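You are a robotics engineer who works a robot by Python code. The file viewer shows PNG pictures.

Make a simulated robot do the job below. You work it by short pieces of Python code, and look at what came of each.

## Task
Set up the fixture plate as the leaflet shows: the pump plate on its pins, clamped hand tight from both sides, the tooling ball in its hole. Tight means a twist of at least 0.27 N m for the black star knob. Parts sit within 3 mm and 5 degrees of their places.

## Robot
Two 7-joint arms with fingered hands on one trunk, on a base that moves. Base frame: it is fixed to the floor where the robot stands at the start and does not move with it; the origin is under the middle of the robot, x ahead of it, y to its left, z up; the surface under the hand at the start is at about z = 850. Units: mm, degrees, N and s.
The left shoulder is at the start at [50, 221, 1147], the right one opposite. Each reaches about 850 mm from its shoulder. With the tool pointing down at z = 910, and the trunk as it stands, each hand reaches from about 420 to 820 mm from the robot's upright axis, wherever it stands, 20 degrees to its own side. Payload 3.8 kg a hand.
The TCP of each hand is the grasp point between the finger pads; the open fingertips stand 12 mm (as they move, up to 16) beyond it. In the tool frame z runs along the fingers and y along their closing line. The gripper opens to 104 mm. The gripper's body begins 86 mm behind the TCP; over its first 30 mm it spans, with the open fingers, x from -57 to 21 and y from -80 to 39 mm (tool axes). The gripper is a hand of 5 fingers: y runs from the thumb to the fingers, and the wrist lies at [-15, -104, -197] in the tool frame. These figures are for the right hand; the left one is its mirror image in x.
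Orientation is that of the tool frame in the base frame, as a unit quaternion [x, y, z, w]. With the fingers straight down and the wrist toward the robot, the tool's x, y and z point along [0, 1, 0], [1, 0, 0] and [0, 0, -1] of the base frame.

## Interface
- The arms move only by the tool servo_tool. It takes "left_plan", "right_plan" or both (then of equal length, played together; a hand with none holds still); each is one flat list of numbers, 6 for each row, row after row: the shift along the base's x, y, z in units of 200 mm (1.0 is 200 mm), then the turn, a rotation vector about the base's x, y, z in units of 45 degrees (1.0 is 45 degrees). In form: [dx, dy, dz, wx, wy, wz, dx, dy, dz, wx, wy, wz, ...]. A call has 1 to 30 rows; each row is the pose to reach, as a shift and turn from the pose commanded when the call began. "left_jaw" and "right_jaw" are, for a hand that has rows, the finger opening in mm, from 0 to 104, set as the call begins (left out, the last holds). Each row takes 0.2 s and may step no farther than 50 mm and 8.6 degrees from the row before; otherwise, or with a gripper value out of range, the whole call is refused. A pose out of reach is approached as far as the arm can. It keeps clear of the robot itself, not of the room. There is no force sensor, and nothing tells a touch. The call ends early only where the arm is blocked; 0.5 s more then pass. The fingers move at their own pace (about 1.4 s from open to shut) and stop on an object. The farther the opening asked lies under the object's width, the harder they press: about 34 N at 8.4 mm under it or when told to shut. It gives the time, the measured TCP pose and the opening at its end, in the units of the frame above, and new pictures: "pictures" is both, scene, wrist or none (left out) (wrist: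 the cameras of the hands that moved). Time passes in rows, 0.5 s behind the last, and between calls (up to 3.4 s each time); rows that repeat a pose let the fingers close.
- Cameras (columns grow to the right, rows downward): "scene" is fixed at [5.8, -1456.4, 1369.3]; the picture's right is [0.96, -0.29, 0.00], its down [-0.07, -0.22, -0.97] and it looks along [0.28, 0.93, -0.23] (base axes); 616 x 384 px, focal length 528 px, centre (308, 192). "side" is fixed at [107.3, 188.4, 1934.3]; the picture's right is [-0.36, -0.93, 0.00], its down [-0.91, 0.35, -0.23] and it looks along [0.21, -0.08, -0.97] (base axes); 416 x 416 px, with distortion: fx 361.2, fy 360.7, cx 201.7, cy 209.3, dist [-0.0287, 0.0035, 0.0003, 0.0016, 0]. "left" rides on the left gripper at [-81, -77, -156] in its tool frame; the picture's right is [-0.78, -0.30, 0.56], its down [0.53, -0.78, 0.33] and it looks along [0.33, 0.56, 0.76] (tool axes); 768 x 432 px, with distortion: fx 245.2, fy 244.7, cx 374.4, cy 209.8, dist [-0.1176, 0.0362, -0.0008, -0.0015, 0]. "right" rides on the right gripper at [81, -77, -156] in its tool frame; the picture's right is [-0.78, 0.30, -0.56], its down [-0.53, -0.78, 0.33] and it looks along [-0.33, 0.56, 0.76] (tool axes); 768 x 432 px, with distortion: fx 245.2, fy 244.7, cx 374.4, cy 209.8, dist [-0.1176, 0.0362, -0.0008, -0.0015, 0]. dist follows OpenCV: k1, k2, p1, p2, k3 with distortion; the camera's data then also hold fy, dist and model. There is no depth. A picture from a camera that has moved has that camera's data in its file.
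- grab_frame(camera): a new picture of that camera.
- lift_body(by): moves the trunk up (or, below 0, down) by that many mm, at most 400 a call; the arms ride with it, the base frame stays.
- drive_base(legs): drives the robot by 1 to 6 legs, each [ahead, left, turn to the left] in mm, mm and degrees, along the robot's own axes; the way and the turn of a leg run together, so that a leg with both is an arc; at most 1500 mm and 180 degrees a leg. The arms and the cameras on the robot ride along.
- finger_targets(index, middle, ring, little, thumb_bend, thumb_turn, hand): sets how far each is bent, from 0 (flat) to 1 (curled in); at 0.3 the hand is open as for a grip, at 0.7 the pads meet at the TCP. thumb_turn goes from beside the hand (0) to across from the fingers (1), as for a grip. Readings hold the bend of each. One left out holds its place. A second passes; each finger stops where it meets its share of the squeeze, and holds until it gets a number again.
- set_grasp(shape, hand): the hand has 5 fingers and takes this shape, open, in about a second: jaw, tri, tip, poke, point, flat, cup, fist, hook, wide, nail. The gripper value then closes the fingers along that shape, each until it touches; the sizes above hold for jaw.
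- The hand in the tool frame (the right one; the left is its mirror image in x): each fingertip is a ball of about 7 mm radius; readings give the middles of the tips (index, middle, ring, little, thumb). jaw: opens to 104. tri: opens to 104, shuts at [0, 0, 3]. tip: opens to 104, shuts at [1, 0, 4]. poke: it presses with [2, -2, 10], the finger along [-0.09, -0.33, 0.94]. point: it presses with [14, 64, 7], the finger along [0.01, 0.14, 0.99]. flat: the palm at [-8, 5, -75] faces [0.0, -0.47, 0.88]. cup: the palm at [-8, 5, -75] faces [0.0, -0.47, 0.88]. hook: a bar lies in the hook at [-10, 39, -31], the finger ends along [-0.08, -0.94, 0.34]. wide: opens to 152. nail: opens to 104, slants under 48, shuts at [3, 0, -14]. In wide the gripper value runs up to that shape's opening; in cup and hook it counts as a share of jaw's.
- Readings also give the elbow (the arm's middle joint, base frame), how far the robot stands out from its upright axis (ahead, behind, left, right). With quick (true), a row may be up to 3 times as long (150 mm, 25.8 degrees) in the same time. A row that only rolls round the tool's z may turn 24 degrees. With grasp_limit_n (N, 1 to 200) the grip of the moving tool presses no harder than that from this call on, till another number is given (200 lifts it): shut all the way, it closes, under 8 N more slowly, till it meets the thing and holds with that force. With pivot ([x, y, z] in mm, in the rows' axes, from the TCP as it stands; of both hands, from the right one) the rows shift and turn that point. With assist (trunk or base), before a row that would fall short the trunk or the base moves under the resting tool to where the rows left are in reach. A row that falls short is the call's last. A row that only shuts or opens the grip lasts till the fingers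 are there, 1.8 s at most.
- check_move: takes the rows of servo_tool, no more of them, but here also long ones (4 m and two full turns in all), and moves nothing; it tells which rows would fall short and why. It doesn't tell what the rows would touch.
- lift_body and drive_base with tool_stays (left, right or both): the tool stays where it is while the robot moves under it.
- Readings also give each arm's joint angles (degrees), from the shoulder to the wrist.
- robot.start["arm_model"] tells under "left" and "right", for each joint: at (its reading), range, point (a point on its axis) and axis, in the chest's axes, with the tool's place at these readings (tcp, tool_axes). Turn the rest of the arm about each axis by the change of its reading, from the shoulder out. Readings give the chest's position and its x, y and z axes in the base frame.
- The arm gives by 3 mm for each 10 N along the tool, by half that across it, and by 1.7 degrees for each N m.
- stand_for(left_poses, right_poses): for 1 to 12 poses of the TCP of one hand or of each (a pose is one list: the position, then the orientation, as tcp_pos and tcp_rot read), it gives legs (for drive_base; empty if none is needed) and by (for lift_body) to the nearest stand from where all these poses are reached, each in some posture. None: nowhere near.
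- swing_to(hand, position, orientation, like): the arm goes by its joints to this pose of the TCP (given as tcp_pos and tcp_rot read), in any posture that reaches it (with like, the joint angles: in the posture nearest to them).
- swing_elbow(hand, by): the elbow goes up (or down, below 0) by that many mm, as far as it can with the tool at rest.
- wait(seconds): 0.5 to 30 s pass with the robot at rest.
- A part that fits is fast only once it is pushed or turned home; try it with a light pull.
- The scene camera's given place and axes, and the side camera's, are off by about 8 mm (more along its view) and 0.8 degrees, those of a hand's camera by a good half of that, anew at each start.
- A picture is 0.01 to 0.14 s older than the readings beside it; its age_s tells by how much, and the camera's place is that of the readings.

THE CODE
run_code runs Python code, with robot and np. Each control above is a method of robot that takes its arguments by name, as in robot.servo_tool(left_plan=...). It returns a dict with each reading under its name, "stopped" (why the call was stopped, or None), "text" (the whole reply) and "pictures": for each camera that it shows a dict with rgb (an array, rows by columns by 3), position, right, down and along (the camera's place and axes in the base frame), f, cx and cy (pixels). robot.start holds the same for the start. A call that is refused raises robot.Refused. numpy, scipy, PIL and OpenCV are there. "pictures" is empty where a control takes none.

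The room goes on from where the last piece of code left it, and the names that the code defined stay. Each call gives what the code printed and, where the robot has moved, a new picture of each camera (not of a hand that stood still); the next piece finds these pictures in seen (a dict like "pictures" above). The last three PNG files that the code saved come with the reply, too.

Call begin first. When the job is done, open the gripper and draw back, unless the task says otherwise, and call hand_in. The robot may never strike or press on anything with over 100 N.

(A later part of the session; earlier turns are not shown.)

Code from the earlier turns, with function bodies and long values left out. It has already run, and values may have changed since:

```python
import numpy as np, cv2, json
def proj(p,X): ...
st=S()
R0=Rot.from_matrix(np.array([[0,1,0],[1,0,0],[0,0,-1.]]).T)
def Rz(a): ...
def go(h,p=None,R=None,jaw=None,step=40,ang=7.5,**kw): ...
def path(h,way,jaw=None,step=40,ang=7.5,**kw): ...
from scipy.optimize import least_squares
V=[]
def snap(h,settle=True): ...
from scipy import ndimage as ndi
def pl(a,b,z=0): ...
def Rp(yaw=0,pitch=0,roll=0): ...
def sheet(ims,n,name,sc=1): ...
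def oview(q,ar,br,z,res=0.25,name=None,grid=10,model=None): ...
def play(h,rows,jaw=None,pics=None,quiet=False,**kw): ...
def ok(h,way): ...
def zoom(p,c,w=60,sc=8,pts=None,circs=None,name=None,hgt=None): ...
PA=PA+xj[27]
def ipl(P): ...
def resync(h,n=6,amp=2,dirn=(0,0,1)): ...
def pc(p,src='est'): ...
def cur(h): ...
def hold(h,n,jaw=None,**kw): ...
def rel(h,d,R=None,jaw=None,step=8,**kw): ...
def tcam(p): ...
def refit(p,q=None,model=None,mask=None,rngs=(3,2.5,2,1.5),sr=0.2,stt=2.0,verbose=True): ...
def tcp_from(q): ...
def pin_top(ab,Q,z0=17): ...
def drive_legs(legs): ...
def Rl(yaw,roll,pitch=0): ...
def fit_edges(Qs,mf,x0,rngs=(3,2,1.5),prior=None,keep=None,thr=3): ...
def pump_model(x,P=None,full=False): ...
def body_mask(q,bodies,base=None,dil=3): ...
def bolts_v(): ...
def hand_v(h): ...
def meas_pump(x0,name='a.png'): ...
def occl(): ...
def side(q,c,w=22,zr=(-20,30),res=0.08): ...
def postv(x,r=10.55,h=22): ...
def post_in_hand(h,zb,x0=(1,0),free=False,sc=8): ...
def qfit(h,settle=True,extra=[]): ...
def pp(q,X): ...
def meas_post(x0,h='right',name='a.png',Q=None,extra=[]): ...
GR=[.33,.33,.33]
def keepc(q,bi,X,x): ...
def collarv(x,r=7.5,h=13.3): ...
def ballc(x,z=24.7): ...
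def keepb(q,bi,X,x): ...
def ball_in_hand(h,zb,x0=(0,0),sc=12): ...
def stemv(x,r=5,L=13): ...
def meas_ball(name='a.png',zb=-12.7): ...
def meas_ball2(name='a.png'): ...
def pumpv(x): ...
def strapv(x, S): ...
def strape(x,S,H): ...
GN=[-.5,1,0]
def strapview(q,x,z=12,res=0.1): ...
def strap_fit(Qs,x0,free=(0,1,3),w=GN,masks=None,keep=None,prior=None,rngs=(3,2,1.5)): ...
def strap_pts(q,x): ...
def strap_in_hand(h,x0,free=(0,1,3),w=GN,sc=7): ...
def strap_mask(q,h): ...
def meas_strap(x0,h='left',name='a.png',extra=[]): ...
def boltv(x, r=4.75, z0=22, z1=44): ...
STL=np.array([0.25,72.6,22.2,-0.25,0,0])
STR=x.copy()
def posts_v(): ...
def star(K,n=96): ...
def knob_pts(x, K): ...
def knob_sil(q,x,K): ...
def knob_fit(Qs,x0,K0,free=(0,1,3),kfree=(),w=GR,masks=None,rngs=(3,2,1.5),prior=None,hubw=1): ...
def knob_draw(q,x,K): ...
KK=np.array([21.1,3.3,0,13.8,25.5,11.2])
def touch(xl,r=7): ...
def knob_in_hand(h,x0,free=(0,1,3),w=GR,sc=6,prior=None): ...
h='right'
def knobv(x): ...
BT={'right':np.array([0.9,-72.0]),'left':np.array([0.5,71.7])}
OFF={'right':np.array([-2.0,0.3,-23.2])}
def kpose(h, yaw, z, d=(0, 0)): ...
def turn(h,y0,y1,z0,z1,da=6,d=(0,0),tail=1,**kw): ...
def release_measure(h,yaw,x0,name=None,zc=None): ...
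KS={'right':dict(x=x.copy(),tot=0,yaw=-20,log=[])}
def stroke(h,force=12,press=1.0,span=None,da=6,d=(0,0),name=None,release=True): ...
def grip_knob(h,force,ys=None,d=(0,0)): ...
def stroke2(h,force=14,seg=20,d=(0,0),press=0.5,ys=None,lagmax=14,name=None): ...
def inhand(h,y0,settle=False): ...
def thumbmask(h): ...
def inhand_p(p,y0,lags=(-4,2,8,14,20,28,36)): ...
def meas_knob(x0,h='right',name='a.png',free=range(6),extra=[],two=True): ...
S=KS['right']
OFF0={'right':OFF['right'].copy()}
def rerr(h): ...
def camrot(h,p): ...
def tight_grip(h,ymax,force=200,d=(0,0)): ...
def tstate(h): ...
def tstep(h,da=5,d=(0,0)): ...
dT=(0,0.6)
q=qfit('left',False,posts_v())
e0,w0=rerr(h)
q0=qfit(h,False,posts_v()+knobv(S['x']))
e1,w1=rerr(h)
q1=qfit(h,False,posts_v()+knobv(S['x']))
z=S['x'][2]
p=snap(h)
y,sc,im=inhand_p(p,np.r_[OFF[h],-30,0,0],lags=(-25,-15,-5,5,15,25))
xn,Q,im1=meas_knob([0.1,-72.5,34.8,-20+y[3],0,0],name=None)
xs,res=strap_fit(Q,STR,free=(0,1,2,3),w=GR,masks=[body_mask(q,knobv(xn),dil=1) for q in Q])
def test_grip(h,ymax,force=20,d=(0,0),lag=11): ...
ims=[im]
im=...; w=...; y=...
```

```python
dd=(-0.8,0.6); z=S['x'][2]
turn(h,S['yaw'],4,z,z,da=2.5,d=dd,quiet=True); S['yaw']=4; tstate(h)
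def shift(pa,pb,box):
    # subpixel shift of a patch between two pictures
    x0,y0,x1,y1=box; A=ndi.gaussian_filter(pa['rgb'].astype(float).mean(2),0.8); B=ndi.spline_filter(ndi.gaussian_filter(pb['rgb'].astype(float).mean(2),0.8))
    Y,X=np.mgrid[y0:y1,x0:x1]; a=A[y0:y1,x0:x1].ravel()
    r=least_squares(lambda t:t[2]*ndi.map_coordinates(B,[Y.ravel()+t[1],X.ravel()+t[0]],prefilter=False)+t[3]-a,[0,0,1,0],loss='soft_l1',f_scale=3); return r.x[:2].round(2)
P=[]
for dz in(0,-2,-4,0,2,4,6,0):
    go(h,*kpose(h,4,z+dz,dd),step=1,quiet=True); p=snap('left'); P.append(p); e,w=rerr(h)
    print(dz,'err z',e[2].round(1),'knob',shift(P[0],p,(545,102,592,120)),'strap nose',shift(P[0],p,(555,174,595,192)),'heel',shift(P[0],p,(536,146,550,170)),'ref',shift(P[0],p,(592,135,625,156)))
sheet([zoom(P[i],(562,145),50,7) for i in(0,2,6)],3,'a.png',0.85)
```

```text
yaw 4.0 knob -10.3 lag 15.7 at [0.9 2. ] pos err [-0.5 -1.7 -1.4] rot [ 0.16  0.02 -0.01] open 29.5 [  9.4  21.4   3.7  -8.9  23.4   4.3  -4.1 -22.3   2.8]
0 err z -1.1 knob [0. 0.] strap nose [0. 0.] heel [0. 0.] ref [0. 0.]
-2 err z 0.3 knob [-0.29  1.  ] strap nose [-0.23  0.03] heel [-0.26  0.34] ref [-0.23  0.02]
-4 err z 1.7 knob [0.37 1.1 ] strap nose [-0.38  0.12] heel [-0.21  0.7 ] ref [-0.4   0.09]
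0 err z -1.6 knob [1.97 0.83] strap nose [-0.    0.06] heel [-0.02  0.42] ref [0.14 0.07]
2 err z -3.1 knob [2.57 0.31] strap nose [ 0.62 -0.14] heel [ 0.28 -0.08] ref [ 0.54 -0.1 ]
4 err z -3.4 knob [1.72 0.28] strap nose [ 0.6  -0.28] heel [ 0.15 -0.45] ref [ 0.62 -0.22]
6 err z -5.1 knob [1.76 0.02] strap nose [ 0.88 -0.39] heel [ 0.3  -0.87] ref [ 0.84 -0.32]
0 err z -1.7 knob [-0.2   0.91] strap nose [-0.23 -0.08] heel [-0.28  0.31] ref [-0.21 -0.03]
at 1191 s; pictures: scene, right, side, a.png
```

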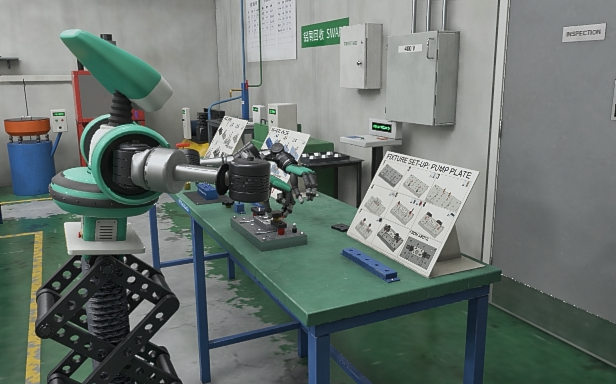

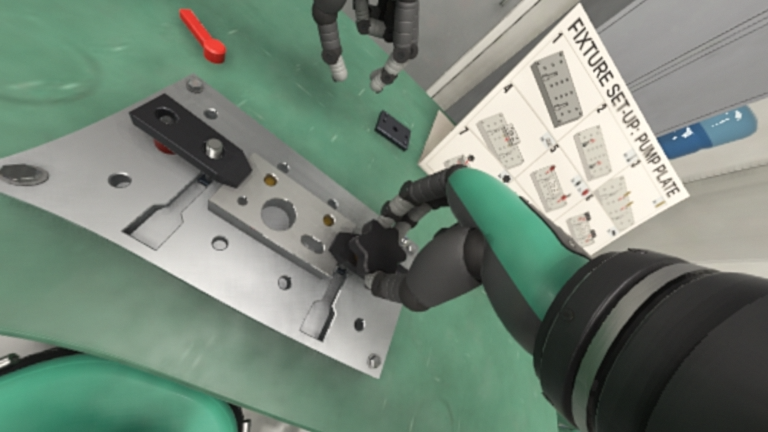

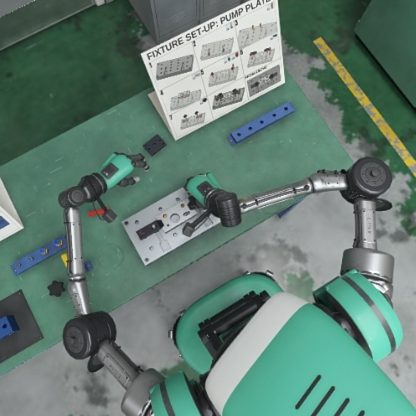

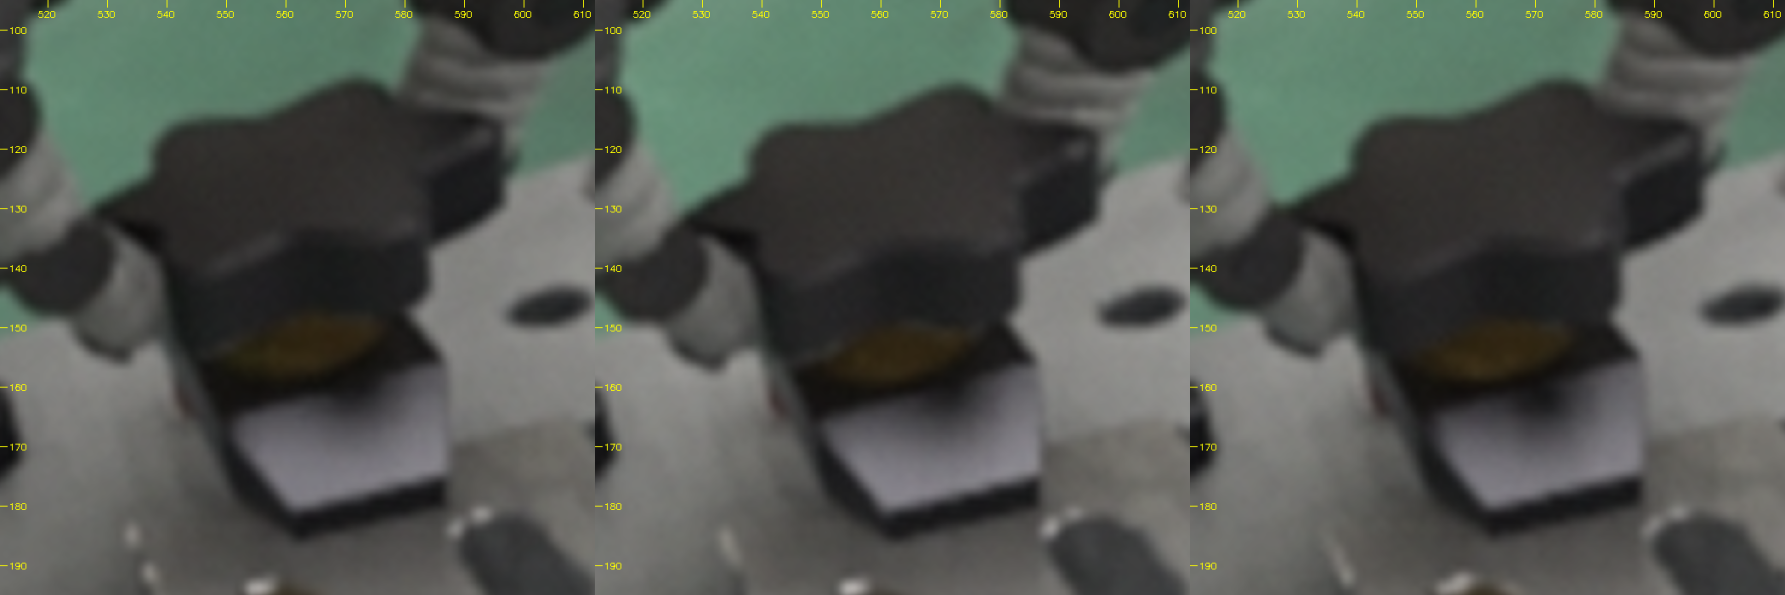

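```python
def cam_state(p):
    h=p['h']; m=body_mask(pc(p),occl()+posts_v()+knobv([0,BT[h][1],34.5,0,0,0]))
    q=refit(p,mask=m,verbose=False,sr=1.0,stt=4.0); t,R=tcp_from(q); w=np.degrees((Rz(PA)*R*p['cmd'][1].inv()).as_rotvec())
    yaw=np.degrees((R*R0.inv()).as_rotvec()[2])
    y,sc,im=inhand_p(p,np.r_[OFF0[h],-30,0,0],lags=(-29,-20,-11,-2,7,16,25))
    q2=dict(q); m2=thumbmask(h).copy()
    if h=='right': m2[:,:373]=1
    else: m2[:,382:]=1
    c=t+Rz(yaw).apply(y[:3]); xk,K,res=knob_fit([q2],[c[0],c[1],34.4,yaw+y[3],0,0],KK,free=(0,1,3),masks=[m2],hubw=0,rngs=(2.5,1.5))
    return t-ipl(p['cmd'][0]),w,yaw,xk
for p in V:
    if p['clock']>1128 and p['h']=='right':
        e,w,yaw,xk=cam_state(p); rr=np.degrees((p['tR']*p['cmd'][1].inv()).as_rotvec())
        print(p['id'],'%.0f'%p['clock'],'yaw %.1f'%yaw,'cam rot z %.2f read %.2f'%(w[2],rr[2]),'err',e.round(1),'knob',xk[:2].round(1),'ang %.1f'%(xk[3]%60),'thumb',p['tips'][4,:2],'idx',p['tips'][0,:2],'mid',p['tips'][1,:2])
```

```text
446 1129 yaw -20.2 cam rot z -0.16 read -0.12 err [ 0.9 -0.7 -0.4] knob [  1.2 -72.5] ang 25.2 thumb [  0.2 -39. ] idx [ 9.  37.4] mid [-8.7 38.4]
448 1136 yaw 65.1 cam rot z 0.04 read -0.04 err [-0.8 -0.2 -0.1] knob [ -6.2 -68.1] ang 59.5 thumb [  0.2 -25.5] idx [ 8.3 25.1] mid [-8.7 22. ]
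449 1136 yaw 65.1 cam rot z 0.04 read -0.04 err [-1.  -0.3  0.2] knob [ -7.8 -66.7] ang 48.7 thumb [  0.  -22.5] idx [ 9.5 24.3] mid [-9.2 20.9]
450 1137 yaw 60.3 cam rot z 0.22 read 0.21 err [-0.4 -0.7 -0. ] knob [ -6.2 -67.7] ang 51.8 thumb [ -0.9 -24.2] idx [ 9.5 24.3] mid [-8.1 21. ]
451 1138 yaw 55.7 cam rot z 0.61 read 0.18 err [-0.8 -0.6  0.1] knob [ -7.8 -65.5] ang 39.8 thumb [ -2.2 -22.9] idx [10.2 23. ] mid [-8.1 22.7]
452 1139 yaw 50.8 cam rot z 0.73 read 0.81 err [-1.1 -0.3 -0.3] knob [ -8.2 -64.9] ang 36.4 thumb [ -4.9 -23.9] idx [10.2 23. ] mid [-6.6 22.8]
453 1140 yaw 45.1 cam rot z 0.03 read -0.03 err [-0.1 -1.5 -0.2] knob [ -4.  -66.7] ang 13.9 thumb [  9.2 -20.8] idx [ 8.3 19.2] mid [-12.3  19.7]
454 1141 yaw 40.3 cam rot z 0.25 read 0.12 err [-1.8 -0.7  0. ] knob [ -5.2 -63.9] ang 18.5 thumb [ -1.5 -22. ] idx [ 9.8 15.4] mid [-8.4 22.8]
455 1142 yaw 35.4 cam rot z 0.34 read -0.04 err [-2.   0.3  0.3] knob [ -7.2 -64.1] ang 17.2 thumb [ -1.2 -22.2] idx [ 8.1 16.8] mid [-12.4  22.1]
456 1148 yaw -20.3 cam rot z -0.25 read -0.12 err [ 1.7 -0.8  0.1] knob [  1.3 -72.4] ang 50.3 thumb [ -0.2 -39.3] idx [ 9.1 37.7] mid [-8.4 37.9]
457 1149 yaw -20.3 cam rot z -0.25 read -0.12 err [ 1.7 -0.7  0.2] knob [  1.4 -72.1] ang 50.0 thumb [ -0.2 -39.3] idx [ 9.1 37.7] mid [-8.4 37.9]
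459 1156 yaw 91.2 cam rot z -0.02 read 0.02 err [ 0.2 -0.8  2.1] knob [ -7.9 -71. ] ang 19.7 thumb [  0.6 -25. ] idx [ 9.3 26.4] mid [-9.1 23.7]
460 1156 yaw 91.2 cam rot z -0.03 read 0.02 err [ 0.1 -0.5  2.5] knob [ -5.3 -70.8] ang 26.6 thumb [ -0.3 -24. ] idx [10.2 24.2] mid [-9.5 21.8]
461 1158 yaw 86.2 cam rot z -0.01 read 0.09 err [-0.  -0.3  1.8] knob [ -4.7 -70.4] ang 24.1 thumb [ -0.3 -24. ] idx [10.2 24.2] mid [-9.5 21.8]
462 1159 yaw 81.4 cam rot z 0.18 read 0.27 err [ 0.3 -0.7  1.6] knob [ -8.8 -68.6] ang 59.6 thumb [ -0.2 -23.1] idx [ 8.4 24.1] mid [-10.2  22. ]
463 1160 yaw 76.6 cam rot z 0.38 read 0.34 err [-1.2 -0.6  1.5] knob [ -9.1 -68.2] ang 58.7 thumb [ -2.4 -23.1] idx [ 8.9 23.3] mid [-8.8 21.8]
464 1160 yaw 71.7 cam rot z 0.49 read 0.52 err [-2.  -0.6  1.9] knob [ -6.6 -68.8] ang 5.5 thumb [ -4.3 -22.8] idx [ 9.8 23.1] mid [-8.4 22.8]
465 1162 yaw 72.4 cam rot z 1.16 read 1.22 err [-3.7 -0.3  1.7] knob [ -9.6 -67.3] ang 48.7 thumb [ -4.2 -18.9] idx [ 8.  17.4] mid [-13.9  20. ]
467 1162 yaw 72.4 cam rot z 1.15 read 1.22 err [-3.8 -0.3  1.8] knob [ -8.2 -67.5] ang 51.9 thumb [ -4.2 -18.9] idx [ 8.  17.4] mid [-13.9  20. ]
468 1164 yaw 71.1 cam rot z -0.10 read -0.05 err [-1.4 -1.   1.3] knob [ -9.  -68.2] ang 29.1 thumb [ -1.4 -40.1] idx [ 8.3 38.6] mid [-9.2 40.6]
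469 1164 yaw 71.1 cam rot z -0.10 read -0.05 err [-1.5 -1.   1.5] knob [ -8.9 -68.2] ang 29.0 thumb [ -1.4 -40.1] idx [ 8.3 38.6] mid [-9.2 40.6]
470 1168 yaw -20.2 cam rot z -0.24 read -0.21 err [ 0.2 -1.  -0.9] knob [  0.1 -72.7] ang 41.7 thumb [ -1.4 -40.1] idx [ 8.3 38.6] mid [-9.2 40.6]
471 1169 yaw -20.2 cam rot z -0.24 read -0.12 err [ 0.4 -0.8 -0.7] knob [  0.4 -72.5] ang 42.0 thumb [ -1.4 -40.1] idx [ 8.3 38.6] mid [-9.2 40.6]
473 1173 yaw 0.1 cam rot z -0.16 read -0.14 err [-0.1 -1.1 -2.1] knob [  1.  -72.6] ang 42.2 thumb [ -0.7 -24. ] idx [ 8.8 23.4] mid [-8.9 24.9]
474 1174 yaw 0.1 cam rot z -0.16 read -0.14 err [ 0.1 -0.9 -1.9] knob [  1.4 -72.3] ang 42.6 thumb [  0.4 -22.5] idx [ 8.8 23.4] mid [-9.  23.1]
475 1175 yaw 3.2 cam rot z -0.10 read -0.20 err [ 0.6 -1.1 -1.5] knob [  2.1 -72.6] ang 45.8 thumb [  0.4 -22.5] idx [ 8.8 23.4] mid [-9.  23.1]
476 1176 yaw 6.2 cam rot z -0.12 read -0.18 err [-0.5 -1.2 -0.9] knob [  1.2 -72.4] ang 47.8 thumb [  0.4 -22.5] idx [ 8.8 23.4] mid [-9.  23.1]
477 1177 yaw 9.0 cam rot z -0.33 read -0.15 err [-0.1 -1.4 -1.1] knob [  1.4 -72.4] ang 49.7 thumb [  1.1 -22.3] idx [ 8.8 23.4] mid [-9.  23.1]
478 1178 yaw 12.0 cam rot z -0.26 read -0.35 err [ 0.5 -1.4 -0.8] knob [  2.1 -72.7] ang 52.8 thumb [  1.1 -22.3] idx [ 9.3 22.1] mid [-9.  23.1]
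479 1178 yaw 15.0 cam rot z -0.26 read -0.36 err [ 0.6 -1.9 -0.8] knob [  1.9 -72.4] ang 53.2 thumb [  2.1 -23.9] idx [ 9.3 22.1] mid [-8.9 22.8]
480 1179 yaw 17.6 cam rot z -0.69 read -0.63 err [ 0.2 -1.4 -0.7] knob [  1.5 -71.9] ang 54.8 thumb [  3.9 -24. ] idx [ 7.9 22. ] mid [-8.9 22.8]
481 1181 yaw 4.4 cam rot z 0.44 read -0.01 err [ 0.5 -1.3 -1.5] knob [  1.4 -74.2] ang 50.2 thumb [ -4.1 -22.3] idx [ 9.4 21.4] mid [-8.9 23.4]
at 1191 s; pictures: none, as the robot has not moved
```

```python
def tstate(h,settle=False):
    S=KS[h]; p=snap(h,settle); y,sc,im=inhand_p(p,np.r_[OFF[h],-30,0,0],lags=(-23,-17,-11,-5,1,7,13,19))
    m=body_mask(pc(p),occl()+posts_v()+knobv([0,BT[h][1],34.5,0,0,0]))
    q=refit(p,mask=m,verbose=False,sr=1.0,stt=4.0); t,R=tcp_from(q); w=np.degrees((Rz(PA)*R*p['cmd'][1].inv()).as_rotvec()); yaw=S['yaw']+w[2]
    m2=thumbmask(h).copy()
    if h=='right': m2[:,:373]=1
    else: m2[:,382:]=1
    c=t+Rz(yaw).apply(y[:3]); dz=S['x'][2]-c[2]; los=(c+[0,0,25]-q['position']); c=c+los/los[2]*dz
    xk,K,res=knob_fit([q],[c[0],c[1],c[2],yaw+y[3],0,0],KK,free=(0,1,3),masks=[m2],hubw=0,rngs=(2,1.5),prior=[.1,.1,.01]); S['y']=y; S['xk']=xk
    print('yaw %.1f knob %.1f (%.1f,%.1f) lag %.1f at'%(S['yaw'],xk[3]%60,xk[0],xk[1],y[3]+30),y[:2].round(1),'err',(t-cur(h)).round(1),'rot',w.round(2),'open',st.last[h+'_opening'],p['tips'][[0,1,4],:2].ravel())
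    return im,w[2],y
tstate(h)
play(h,[st.cmd[h]]*5,jaw=64,quiet=True); im,w,y=tstate(h); S['x'][3]=S['xk'][3]
```

```text
yaw 4.0 knob 46.1 (2.1,-72.3) lag 12.0 at [0.6 3.5] err [ 1.3 -0.8 -1.1] rot [-0.   -0.04  0.14] open 29.7 [  9.   20.3  -9.3  22.9  -0.4 -24.4]
yaw 4.0 knob 46.4 (1.3,-73.0) lag 12.2 at [-1.   3.4] err [ 1.4 -0.6 -0.1] rot [-0.07 -0.11  0.14] open 65.3 [  9.1  38.3  -8.4  39.    0.4 -39.6]
at 1193 s; pictures: scene, right, side
```

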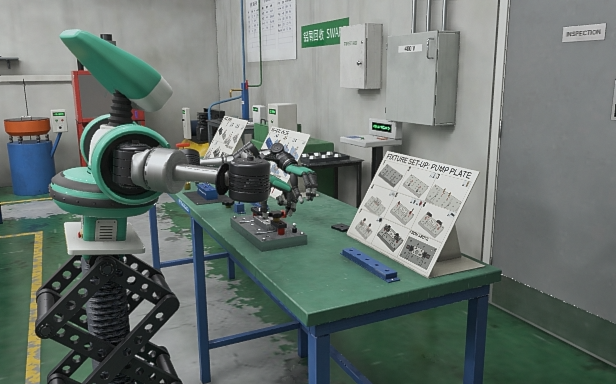

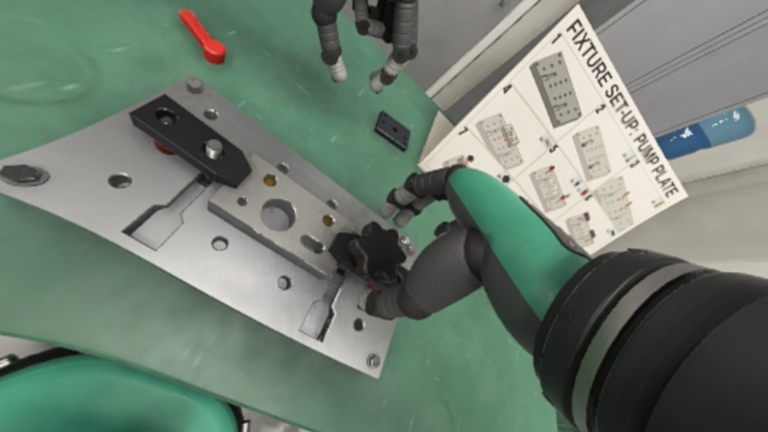

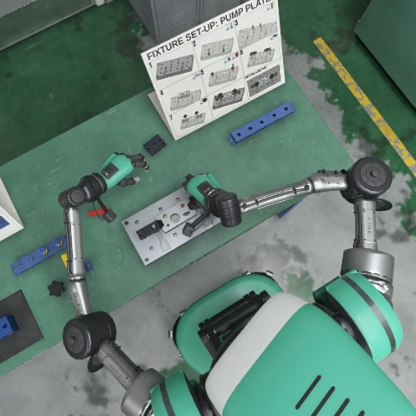

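```python
def strong_grip(h,ymax,force=200,d=(0,0),ox=-6.0,lag=-13):
    S=KS[h]; x=S['x']; z=x[2]; ys=x[3]+30-lag+60*np.floor((ymax-(x[3]+30-lag))/60)
    OFF[h]=OFF0[h].copy(); go(h,*kpose(h,S['yaw'],z),step=2.5,quiet=True); turn(h,S['yaw'],ys,z,z,da=8,tail=1,quiet=True); S['yaw']=ys
    OFF[h]=np.array([-0.5,ox,OFF0[h][2]]); go(h,*kpose(h,ys,z,d),step=2.5,quiet=True)
    play(h,[kpose(h,ys,z,d)]*2,jaw=50,grasp_limit_n=10,quiet=True); play(h,[kpose(h,ys,z,d)]*4,jaw=0,grasp_limit_n=10,quiet=True)
    tstate(h); play(h,[kpose(h,ys,z,d)]*3,jaw=0,grasp_limit_n=force,quiet=True); return tstate(h)
def wiggle(h,d,amp=3):
    S=KS[h]; z=S['x'][2]; play(h,[kpose(h,S['yaw'],z+dz,d) for dz in(-amp/2,-amp,-amp,0,amp,amp,amp/2,0,0)],quiet=True); print('wiggled:',end=' '); return tstate(h)
dT=(0,0.3)
im,w,y=strong_grip('right',100,d=dT); ims=[im]
for k in range(10):
    tx=st.last['right_fingertips'][4][0]
    if w>0.75 or tx<-4.8: break
    im,w,y=tstep('right',3 if w<0.35 else 1.5,dT); ims.append(im)
im,w,y=wiggle(h,dT); ims.append(im)
sheet(ims[-8:],4,'a.png')
```

```text
yaw 89.4 knob 44.7 (1.2,-70.5) lag -14.8 at [ 0.6 -7. ] err [-0.7 -0.   0.1] rot [-0.21 -0.36  0.  ] open 33.2 [  8.2  22.7  -9.1  24.9   1.2 -25.1]
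yaw 89.4 knob 43.2 (1.5,-68.8) lag -16.5 at [ 2.7 -7.1] err [-0.8 -0.6  0.4] rot [-0.27 -0.46 -0.02] open 27.7 [ 10.2  16.7 -10.3  24.3   1.  -21. ]
yaw 86.4 knob 40.6 (1.2,-68.9) lag -13.5 at [ 3.  -7.5] err [-1.1 -1.   0.2] rot [-0.35 -0.04 -0.03] open 24.7 [  9.   17.5 -11.1  22.8  -0.1 -20.6]
yaw 83.4 knob 38.8 (1.7,-69.0) lag -17.4 at [ 2.9 -7.1] err [-1.1 -1.4  0.5] rot [-0.4  -0.17  0.37] open 24.0 [ 10.   15.8 -11.1  22.8  -0.1 -20.6]
yaw 81.9 knob 39.3 (2.3,-69.1) lag -17.3 at [ 2.6 -7.6] err [-1.1 -1.4  0.5] rot [ 0.01 -0.17  0.08] open 23.9 [ 10.3  14.8 -11.1  22.8  -0.8 -19.7]
yaw 78.9 knob 38.5 (2.1,-69.2) lag -12.0 at [ 3.3 -7.9] err [-1.2 -1.2  0. ] rot [-0.38 -0.22  0.44] open 23.6 [  8.3  14.9  -9.   22.5  -1.9 -20.5]
yaw 77.4 knob 38.3 (2.0,-69.3) lag -12.3 at [ 2.9 -7.5] err [-1.6 -1.5  0.3] rot [-0.22 -0.12  0.38] open 23.2 [  9.8  14.9  -8.4  23.1  -1.9 -20.5]
yaw 75.9 knob 37.7 (2.0,-69.4) lag -4.3 at [ 3.  -8.4] err [-1.7 -1.6  0.1] rot [-0.22 -0.12  0.38] open 22.9 [  9.8  14.9  -8.4  23.1  -4.1 -19.3]
yaw 74.4 knob 54.5 (0.9,-73.1) lag 8.9 at [-0.2 -7.2] err [-1.6 -1.6  0.3] rot [-0.41 -0.44  0.82] open 23.2 [  9.8  14.9  -6.6  23.3  -4.1 -19.3]
wiggled: yaw 74.4 knob 34.0 (2.8,-70.3) lag -11.9 at [ 2.8 -9.7] err [-2.3 -1.  -0. ] rot [-0.31  0.08  1.6 ] open 23.2 [  6.6  12.6 -15.   21.5  -2.9 -21.2]
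at 1209 s; pictures: scene, right, side, a.png
```

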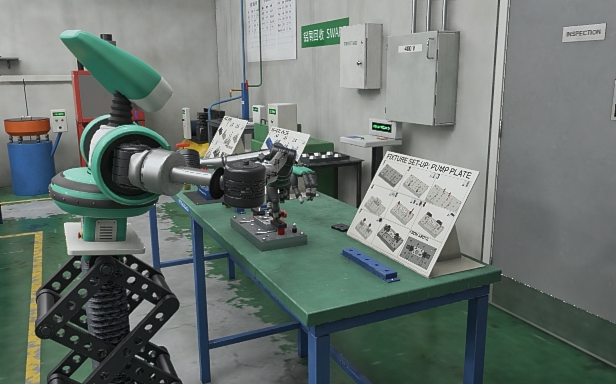

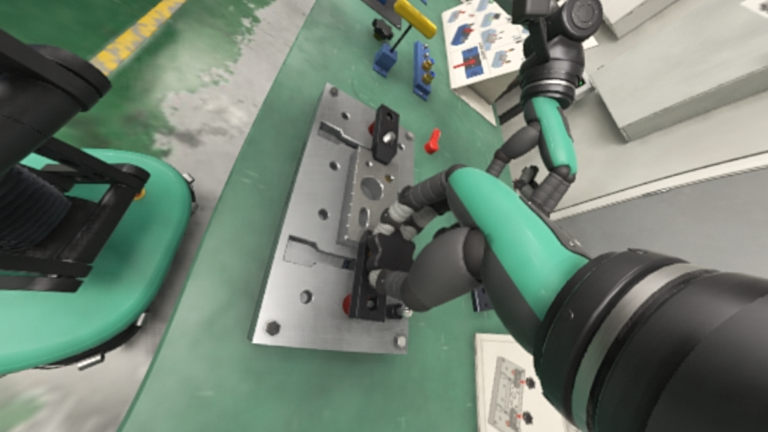

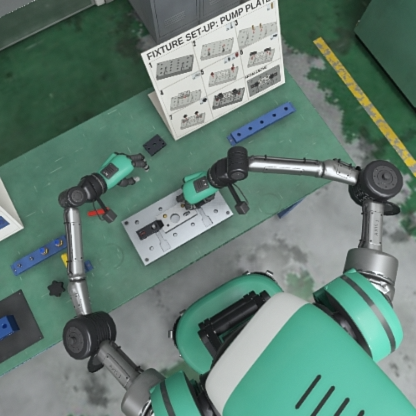

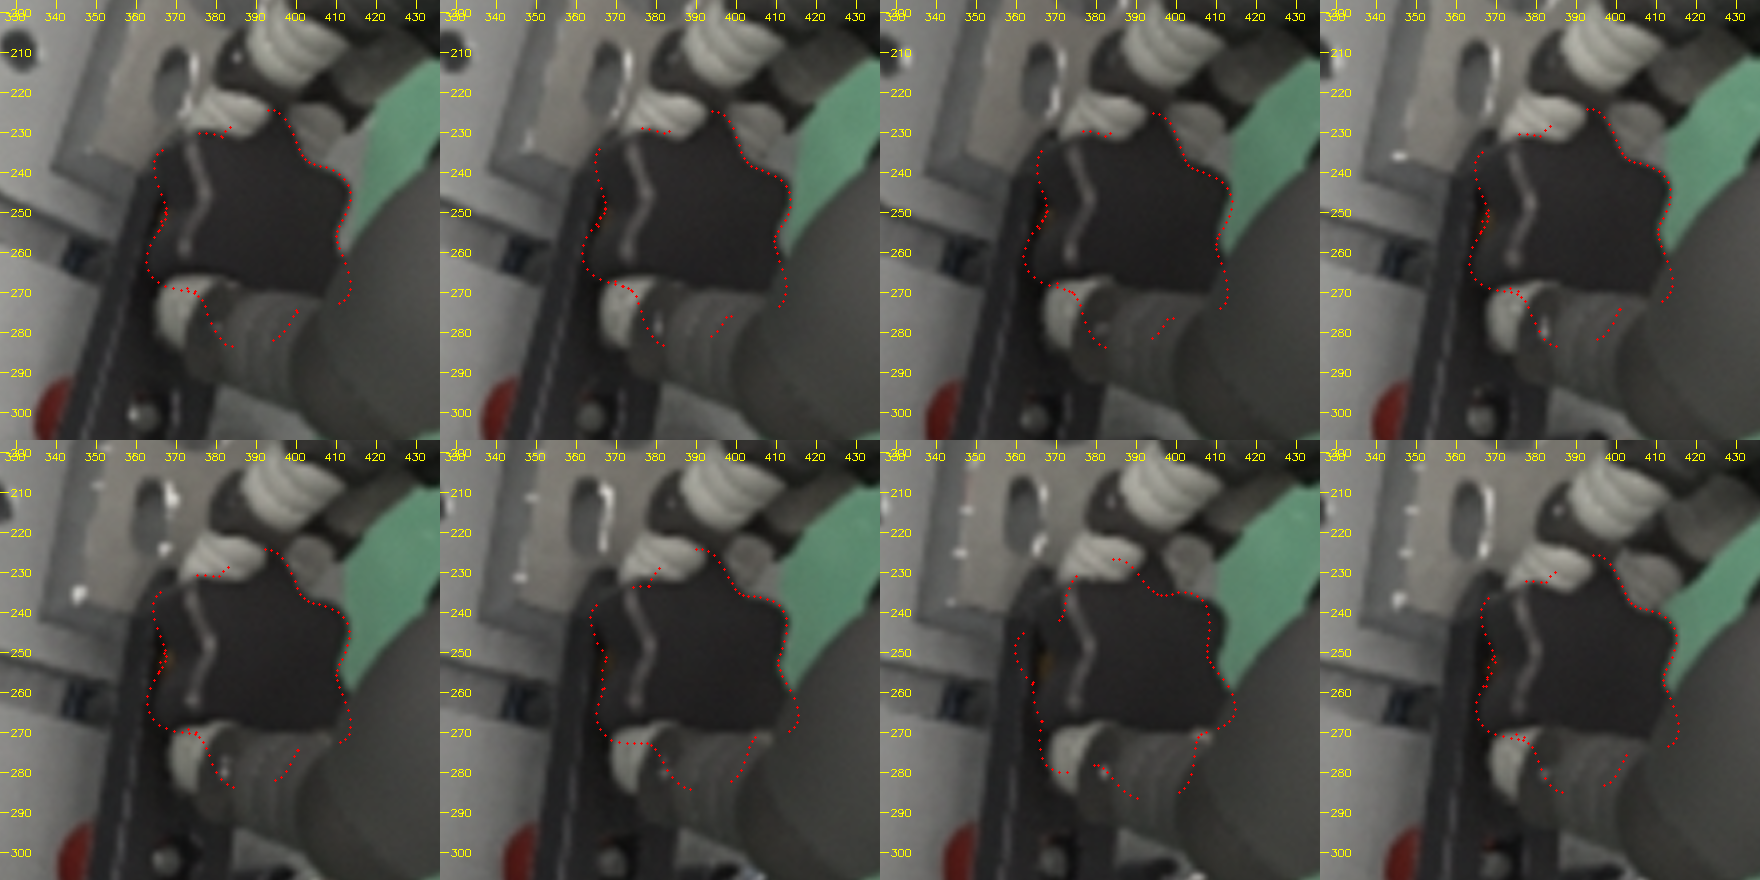

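```python
def release_check(h,ylook):
    S=KS[h]; ST=STR if h=='right' else STL
    ex=posts_v()+knobv(S['x']); q0=qfit(h,False,ex)
    play(h,[st.cmd[h]]*5,jaw=64,quiet=True); q1=qfit(h,False,ex)
    sb=np.degrees((tcp_from(q0)[1]*tcp_from(q1)[1].inv()).as_rotvec())
    print('spring-back',sb.round(2),'-> %.2f Nm'%(sb[2]/1.7),(tcp_from(q0)[0]-tcp_from(q1)[0]).round(1))
    z=S['x'][2]; OFF[h]=OFF0[h].copy(); go(h,*kpose(h,S['yaw'],z),step=2.5,quiet=True)
    turn(h,S['yaw'],ylook,z,z,da=8,quiet=True); S['yaw']=ylook
    p=snap(h); y,sc,im=inhand_p(p,np.r_[OFF[h],-30,0,0],lags=(-25,-15,-5,5,15,25))
    xn,Q,im1=meas_knob([BT[h][0]-.5,BT[h][1],z,ylook+y[3],0,0],h=h,name='a.png'); S['x']=xn.copy(); print('lobe mod 60',xn[3]%60)
    xs,res=strap_fit(Q,ST,free=(0,1,2,3),w=GR,masks=[body_mask(q,knobv(xn),dil=1) for q in Q]); print('strap',xs,res); return Q
Q=release_check('right',-20)
```

```text
spring-back [-0.08  0.49  1.63] -> 0.96 Nm [-2.3 -0.2 -1.6]
knob [  1.14 -73.16  34.68 -18.61   2.06  -0.49] 0.13 tcp [  3.09 -74.45  57.17] cmd [  2.48 -72.97  57.46] open 63.1
lobe mod 60 41.38845412563231
strap [  0.65 -71.95  21.79 180.45   0.     0.  ] 0.21340083941344767
at 1216 s; pictures: scene, right, side, a.png
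```

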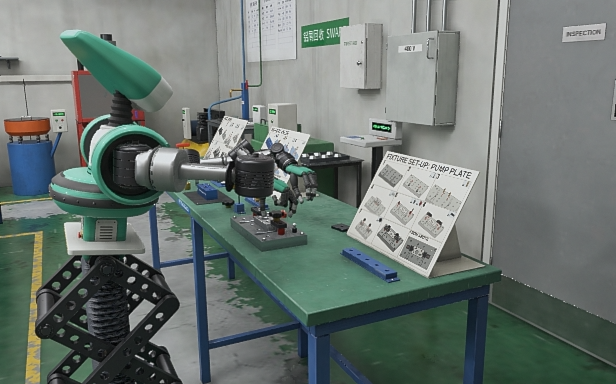

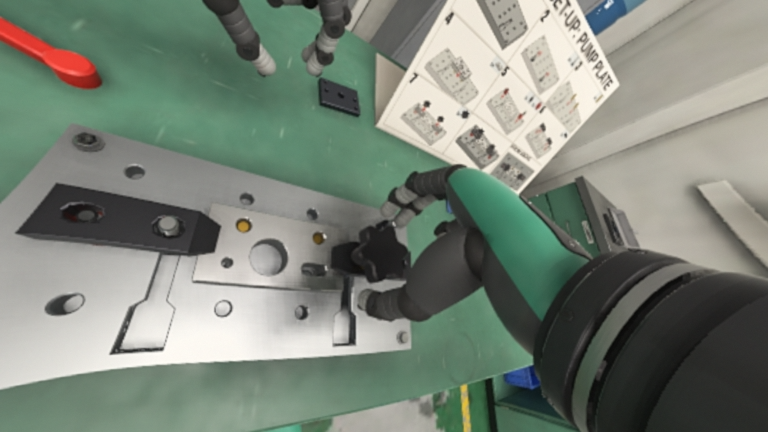

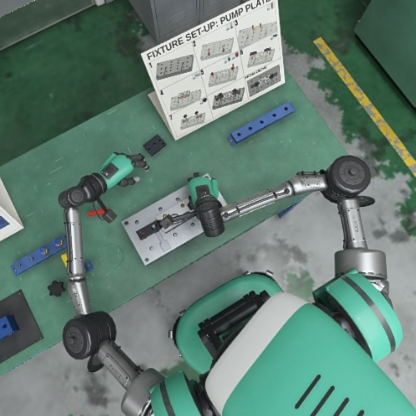

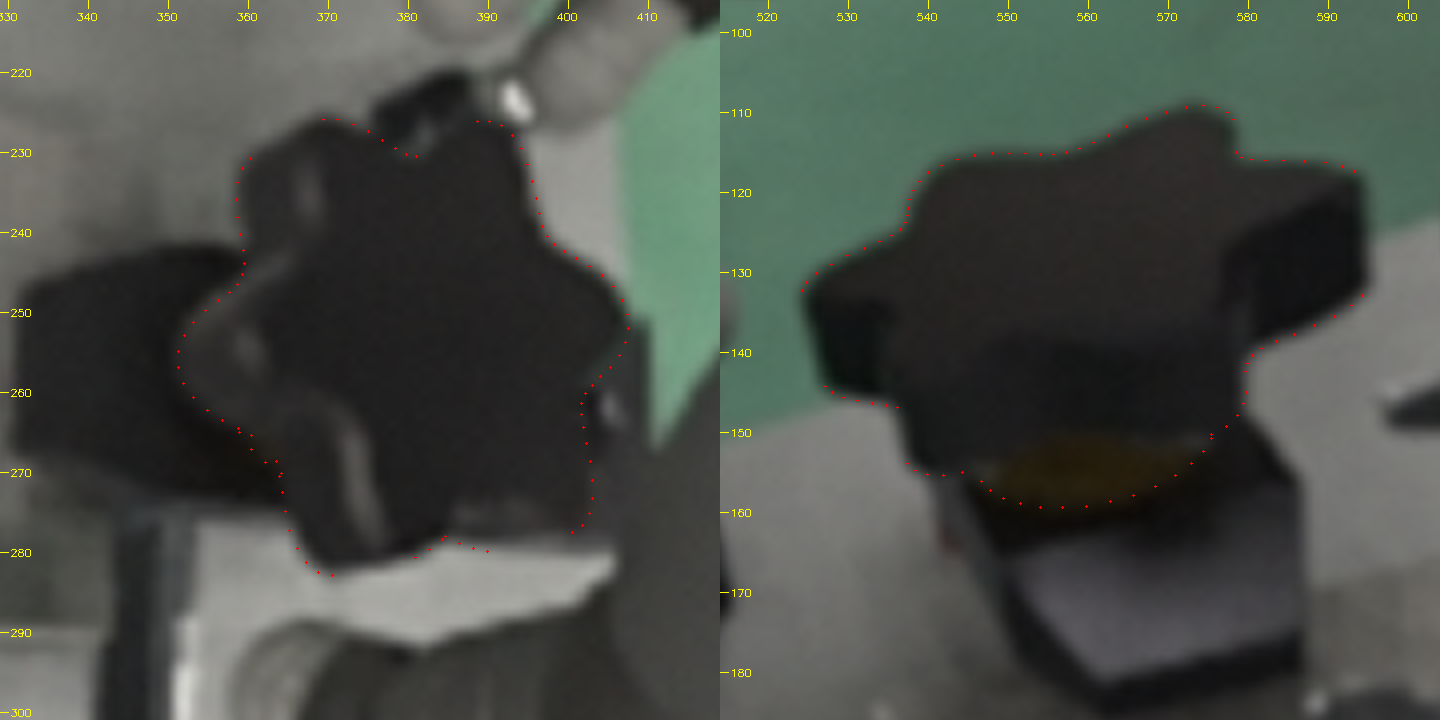

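```python
KR=KS['right']['x'].copy()
rel('right',[0,0,20],step=5,quiet=True); rel('right',[0,0,35],step=12,quiet=True)
way=[(pl(150,60,135),Rp(-60,0,-15)),(pl(110,300,150),Rp(-30)),(pl(3,413,150),Rp(-15)),(pl(3,413,70),Rp(-15),15)]
print(ok('left',way)); path('left',way,step=30,jaw=62,grasp_limit_n=14)
way=[(pl(90,-60,115),Rp(30)),(pl(150,-30,100),Rp(70,0,25))]
print(ok('right',way)); path('right',way,step=25,jaw=24,grasp_limit_n=14)
h='left'; resync(h,4,1.5)
p=snap(h); q=pc(p,'cmd'); oview(q,(-45,55),(360,460),-7,0.125,'a.png')
```

```text
True
left t=1224 pos [275.2 584.5 950.9] err [-0.4 -0.7 -0.9] rot err [-0.1 -0.2 -0.2] open 60.3 stopped None
True
right t=1227 pos [495.  172.1 982.1] err [ 0.2 -1.   0.3] rot err [0.  0.3 0.1] open 26.4 stopped None
resync left [-0.53 -0.89 -0.58 -0.16 -0.26 -0.21] sd [0.64 0.69 0.7  0.07 0.03 0.05]
at 1230 s; pictures: scene, right, left, side, a.png
```

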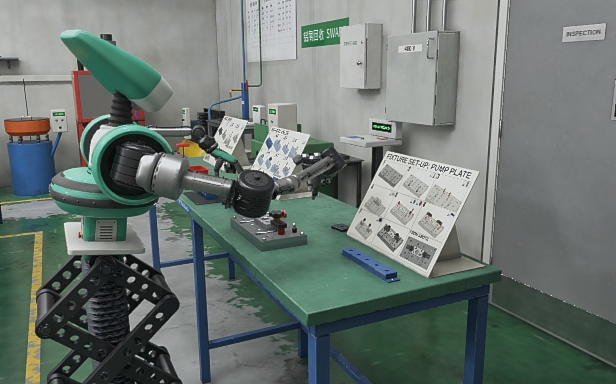

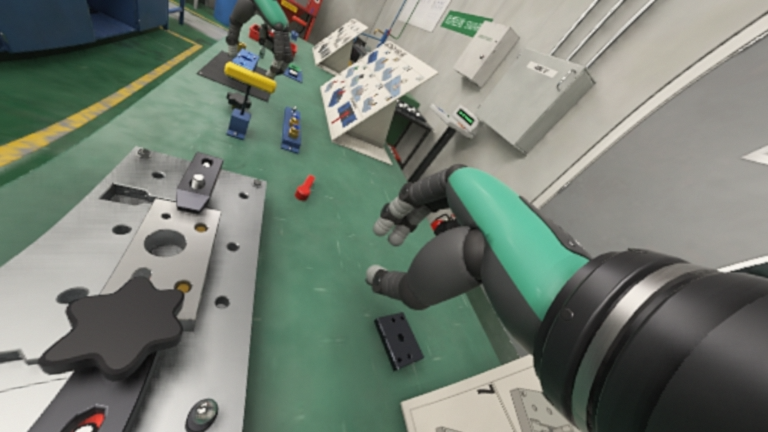

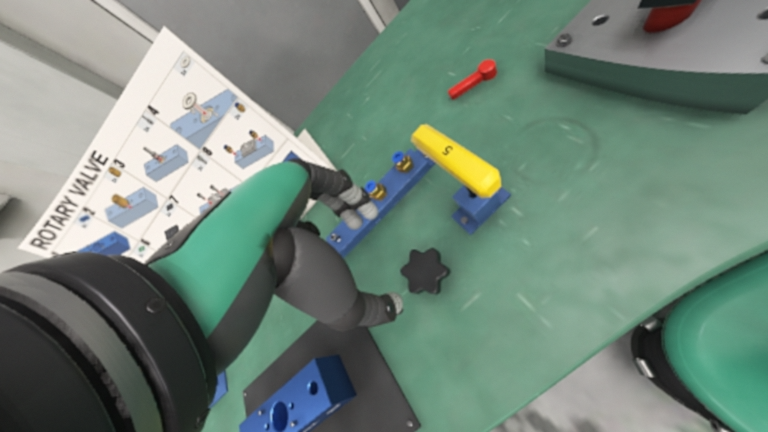

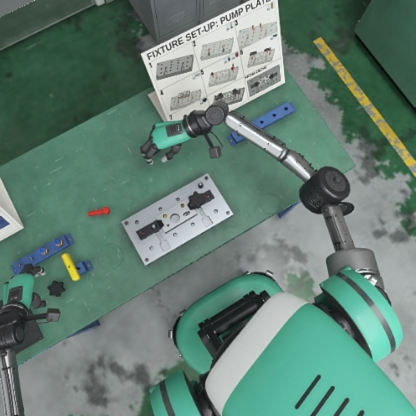

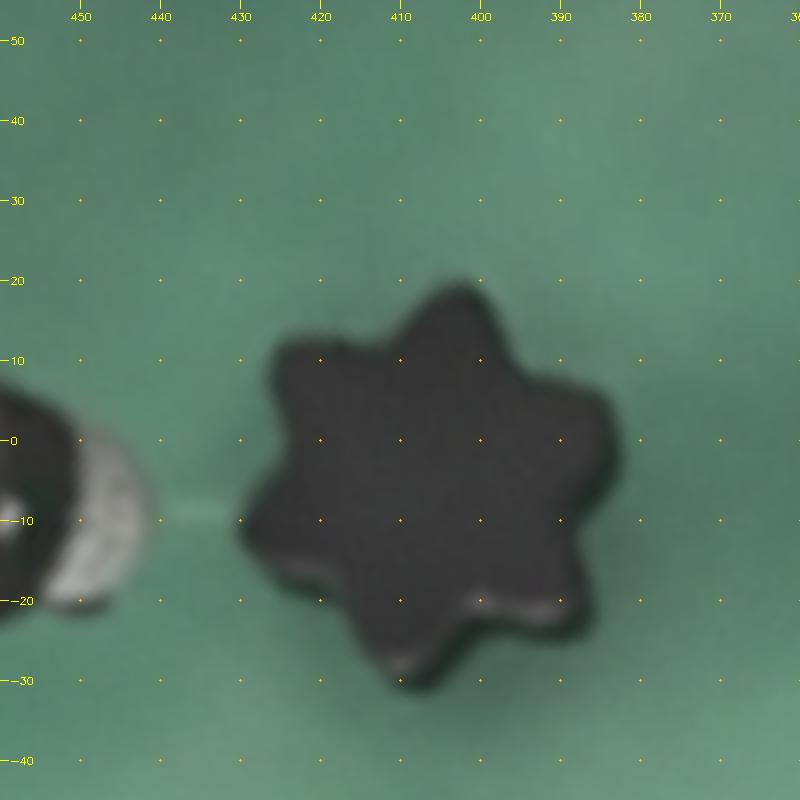

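```python
xK,K,res=knob_fit([q],[-4.5,406,-32,-9.5,0,0],KK,w=GN,masks=[thumbmask(h)]); print(xK,res)
yw=xK[3]+30; t=xK[:3]+Rz(yw).apply([1.5,0,0])
way=[(pl(t[0],t[1],70),Rp(yw)),(pl(t[0],t[1],22),Rp(yw),10)]
print(ok(h,way+[(pl(t[0],t[1],-9),Rp(yw))])); path(h,way,step=15,ang=6); resync(h,4,1.5)
p=snap(h); q=pc(p,'cmd'); xK,K,res=knob_fit([q],xK,KK,w=GN,masks=[thumbmask(h)]); print(xK,res)
zoom(q,proj(q,xK[:3]+[0,0,14]),50,8,[knob_draw(q,xK,KK)],name='a.png')
```

```text
[ -4.67 406.65 -32.   -10.79   0.     0.  ] 0.11587373273096324
True
left t=1232 pos [270.8 577.7 903.9] err [ 0.4 -0.6  0.1] rot err [-0.3  0.2 -0.2] open 60.3 stopped None
resync left [-0.27 -0.21  0.15 -0.35  0.07 -0.09] sd [0.64 1.15 0.85 0.12 0.05 0.04]
[ -4.47 406.67 -32.   -10.71   0.     0.  ] 0.2081533914323799
at 1235 s; pictures: scene, left, side, a.png
```

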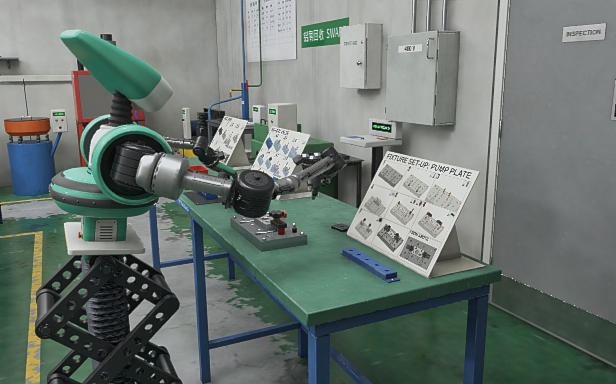

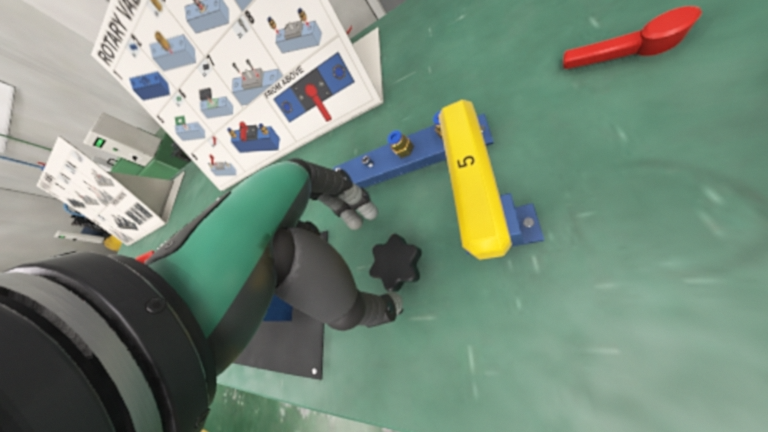

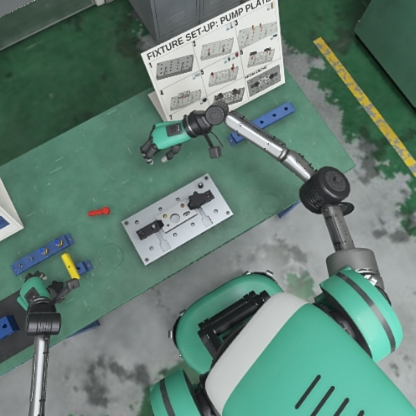

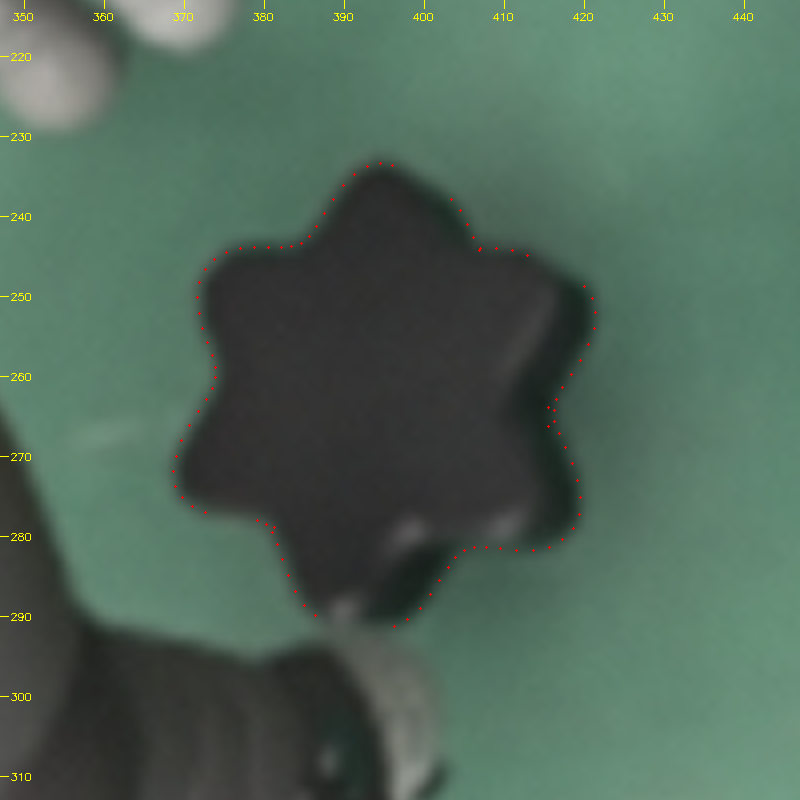

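```python
def knob_in_hand(h,x0,free=(0,1,3),w=GR,sc=6,prior=None):
    p=snap(h); q=tcam(p); x,K,res=knob_fit([q],x0,KK,free=free,w=w,masks=[thumbmask(h)],prior=prior)
    print('in hand',x,round(res,2),'tips',p['tips'][[0,1,4]].ravel(),'open',st.last[h+'_opening'])
    return x,zoom(q,proj(q,[0,0,-4]),55,sc,[knob_draw(q,x,KK)])
yw=xK[3]+30; t=xK[:3]+Rz(yw).apply([1.5,0,0])
go(h,pl(t[0],t[1],0),Rp(yw),step=6,quiet=True); resync(h,4,1.5); go(h,pl(t[0],t[1],-8.8),Rp(yw),step=3)
y,i0=knob_in_hand(h,[-1.5,0,-23.2,-30,0,0],w=GN)
e=y[:2]-[-1.5,0]
if np.abs(e).max()>0.8: rel(h,Rz(yw).apply([e[0]*.7,e[1]*.7,0]))
hold(h,3,jaw=48,grasp_limit_n=14,quiet=True); hold(h,6,jaw=0,grasp_limit_n=14)
y,i1=knob_in_hand(h,[-1.5,0,-23.2,-30,0,0],w=GN)
rel(h,[0,0,8],step=2.5); y1,i2=knob_in_hand(h,y,w=GN)
sheet([i0,i1,i2],3,'a.png',0.8)
```

```text
resync left [ 0.71  0.53  0.14  0.1  -0.06  0.36] sd [0.39 0.3  0.82 0.02 0.02 0.03]
left t=1240 pos [270.8 577.6 874.4] err [ 0.2 -0.8  1.4] rot err [-0.   0.  -0.3] open 60.3 stopped None
in hand [ -1.53   0.27 -23.2  -29.66   0.     0.  ] 0.27 tips [ -9.2  38.5   4.2   8.2  38.3   4.3   0.6 -39.1   2.9] open 60.3
left t=1243 pos [271.2 577.9 874. ] err [ 0.6 -0.5  1. ] rot err [-0.   0.  -0.3] open 36.5 stopped None
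in hand [ -1.68   0.91 -23.2  -28.02   0.     0.  ] 0.2 tips [ -7.6  26.3   4.1   9.3  24.6   4.1   0.3 -26.4   3.5] open 36.5
left t=1245 pos [271.4 578.  881.5] err [ 0.8 -0.4  0.5] rot err [-0.   0.  -0.3] open 36.5 stopped None
in hand [ -1.71   0.9  -23.2  -28.02   0.     0.  ] 0.2 tips [ -7.6  26.3   4.1   9.3  24.6   4.1   0.3 -26.4   3.5] open 36.5
at 1245 s; pictures: scene, left, side, a.png
```

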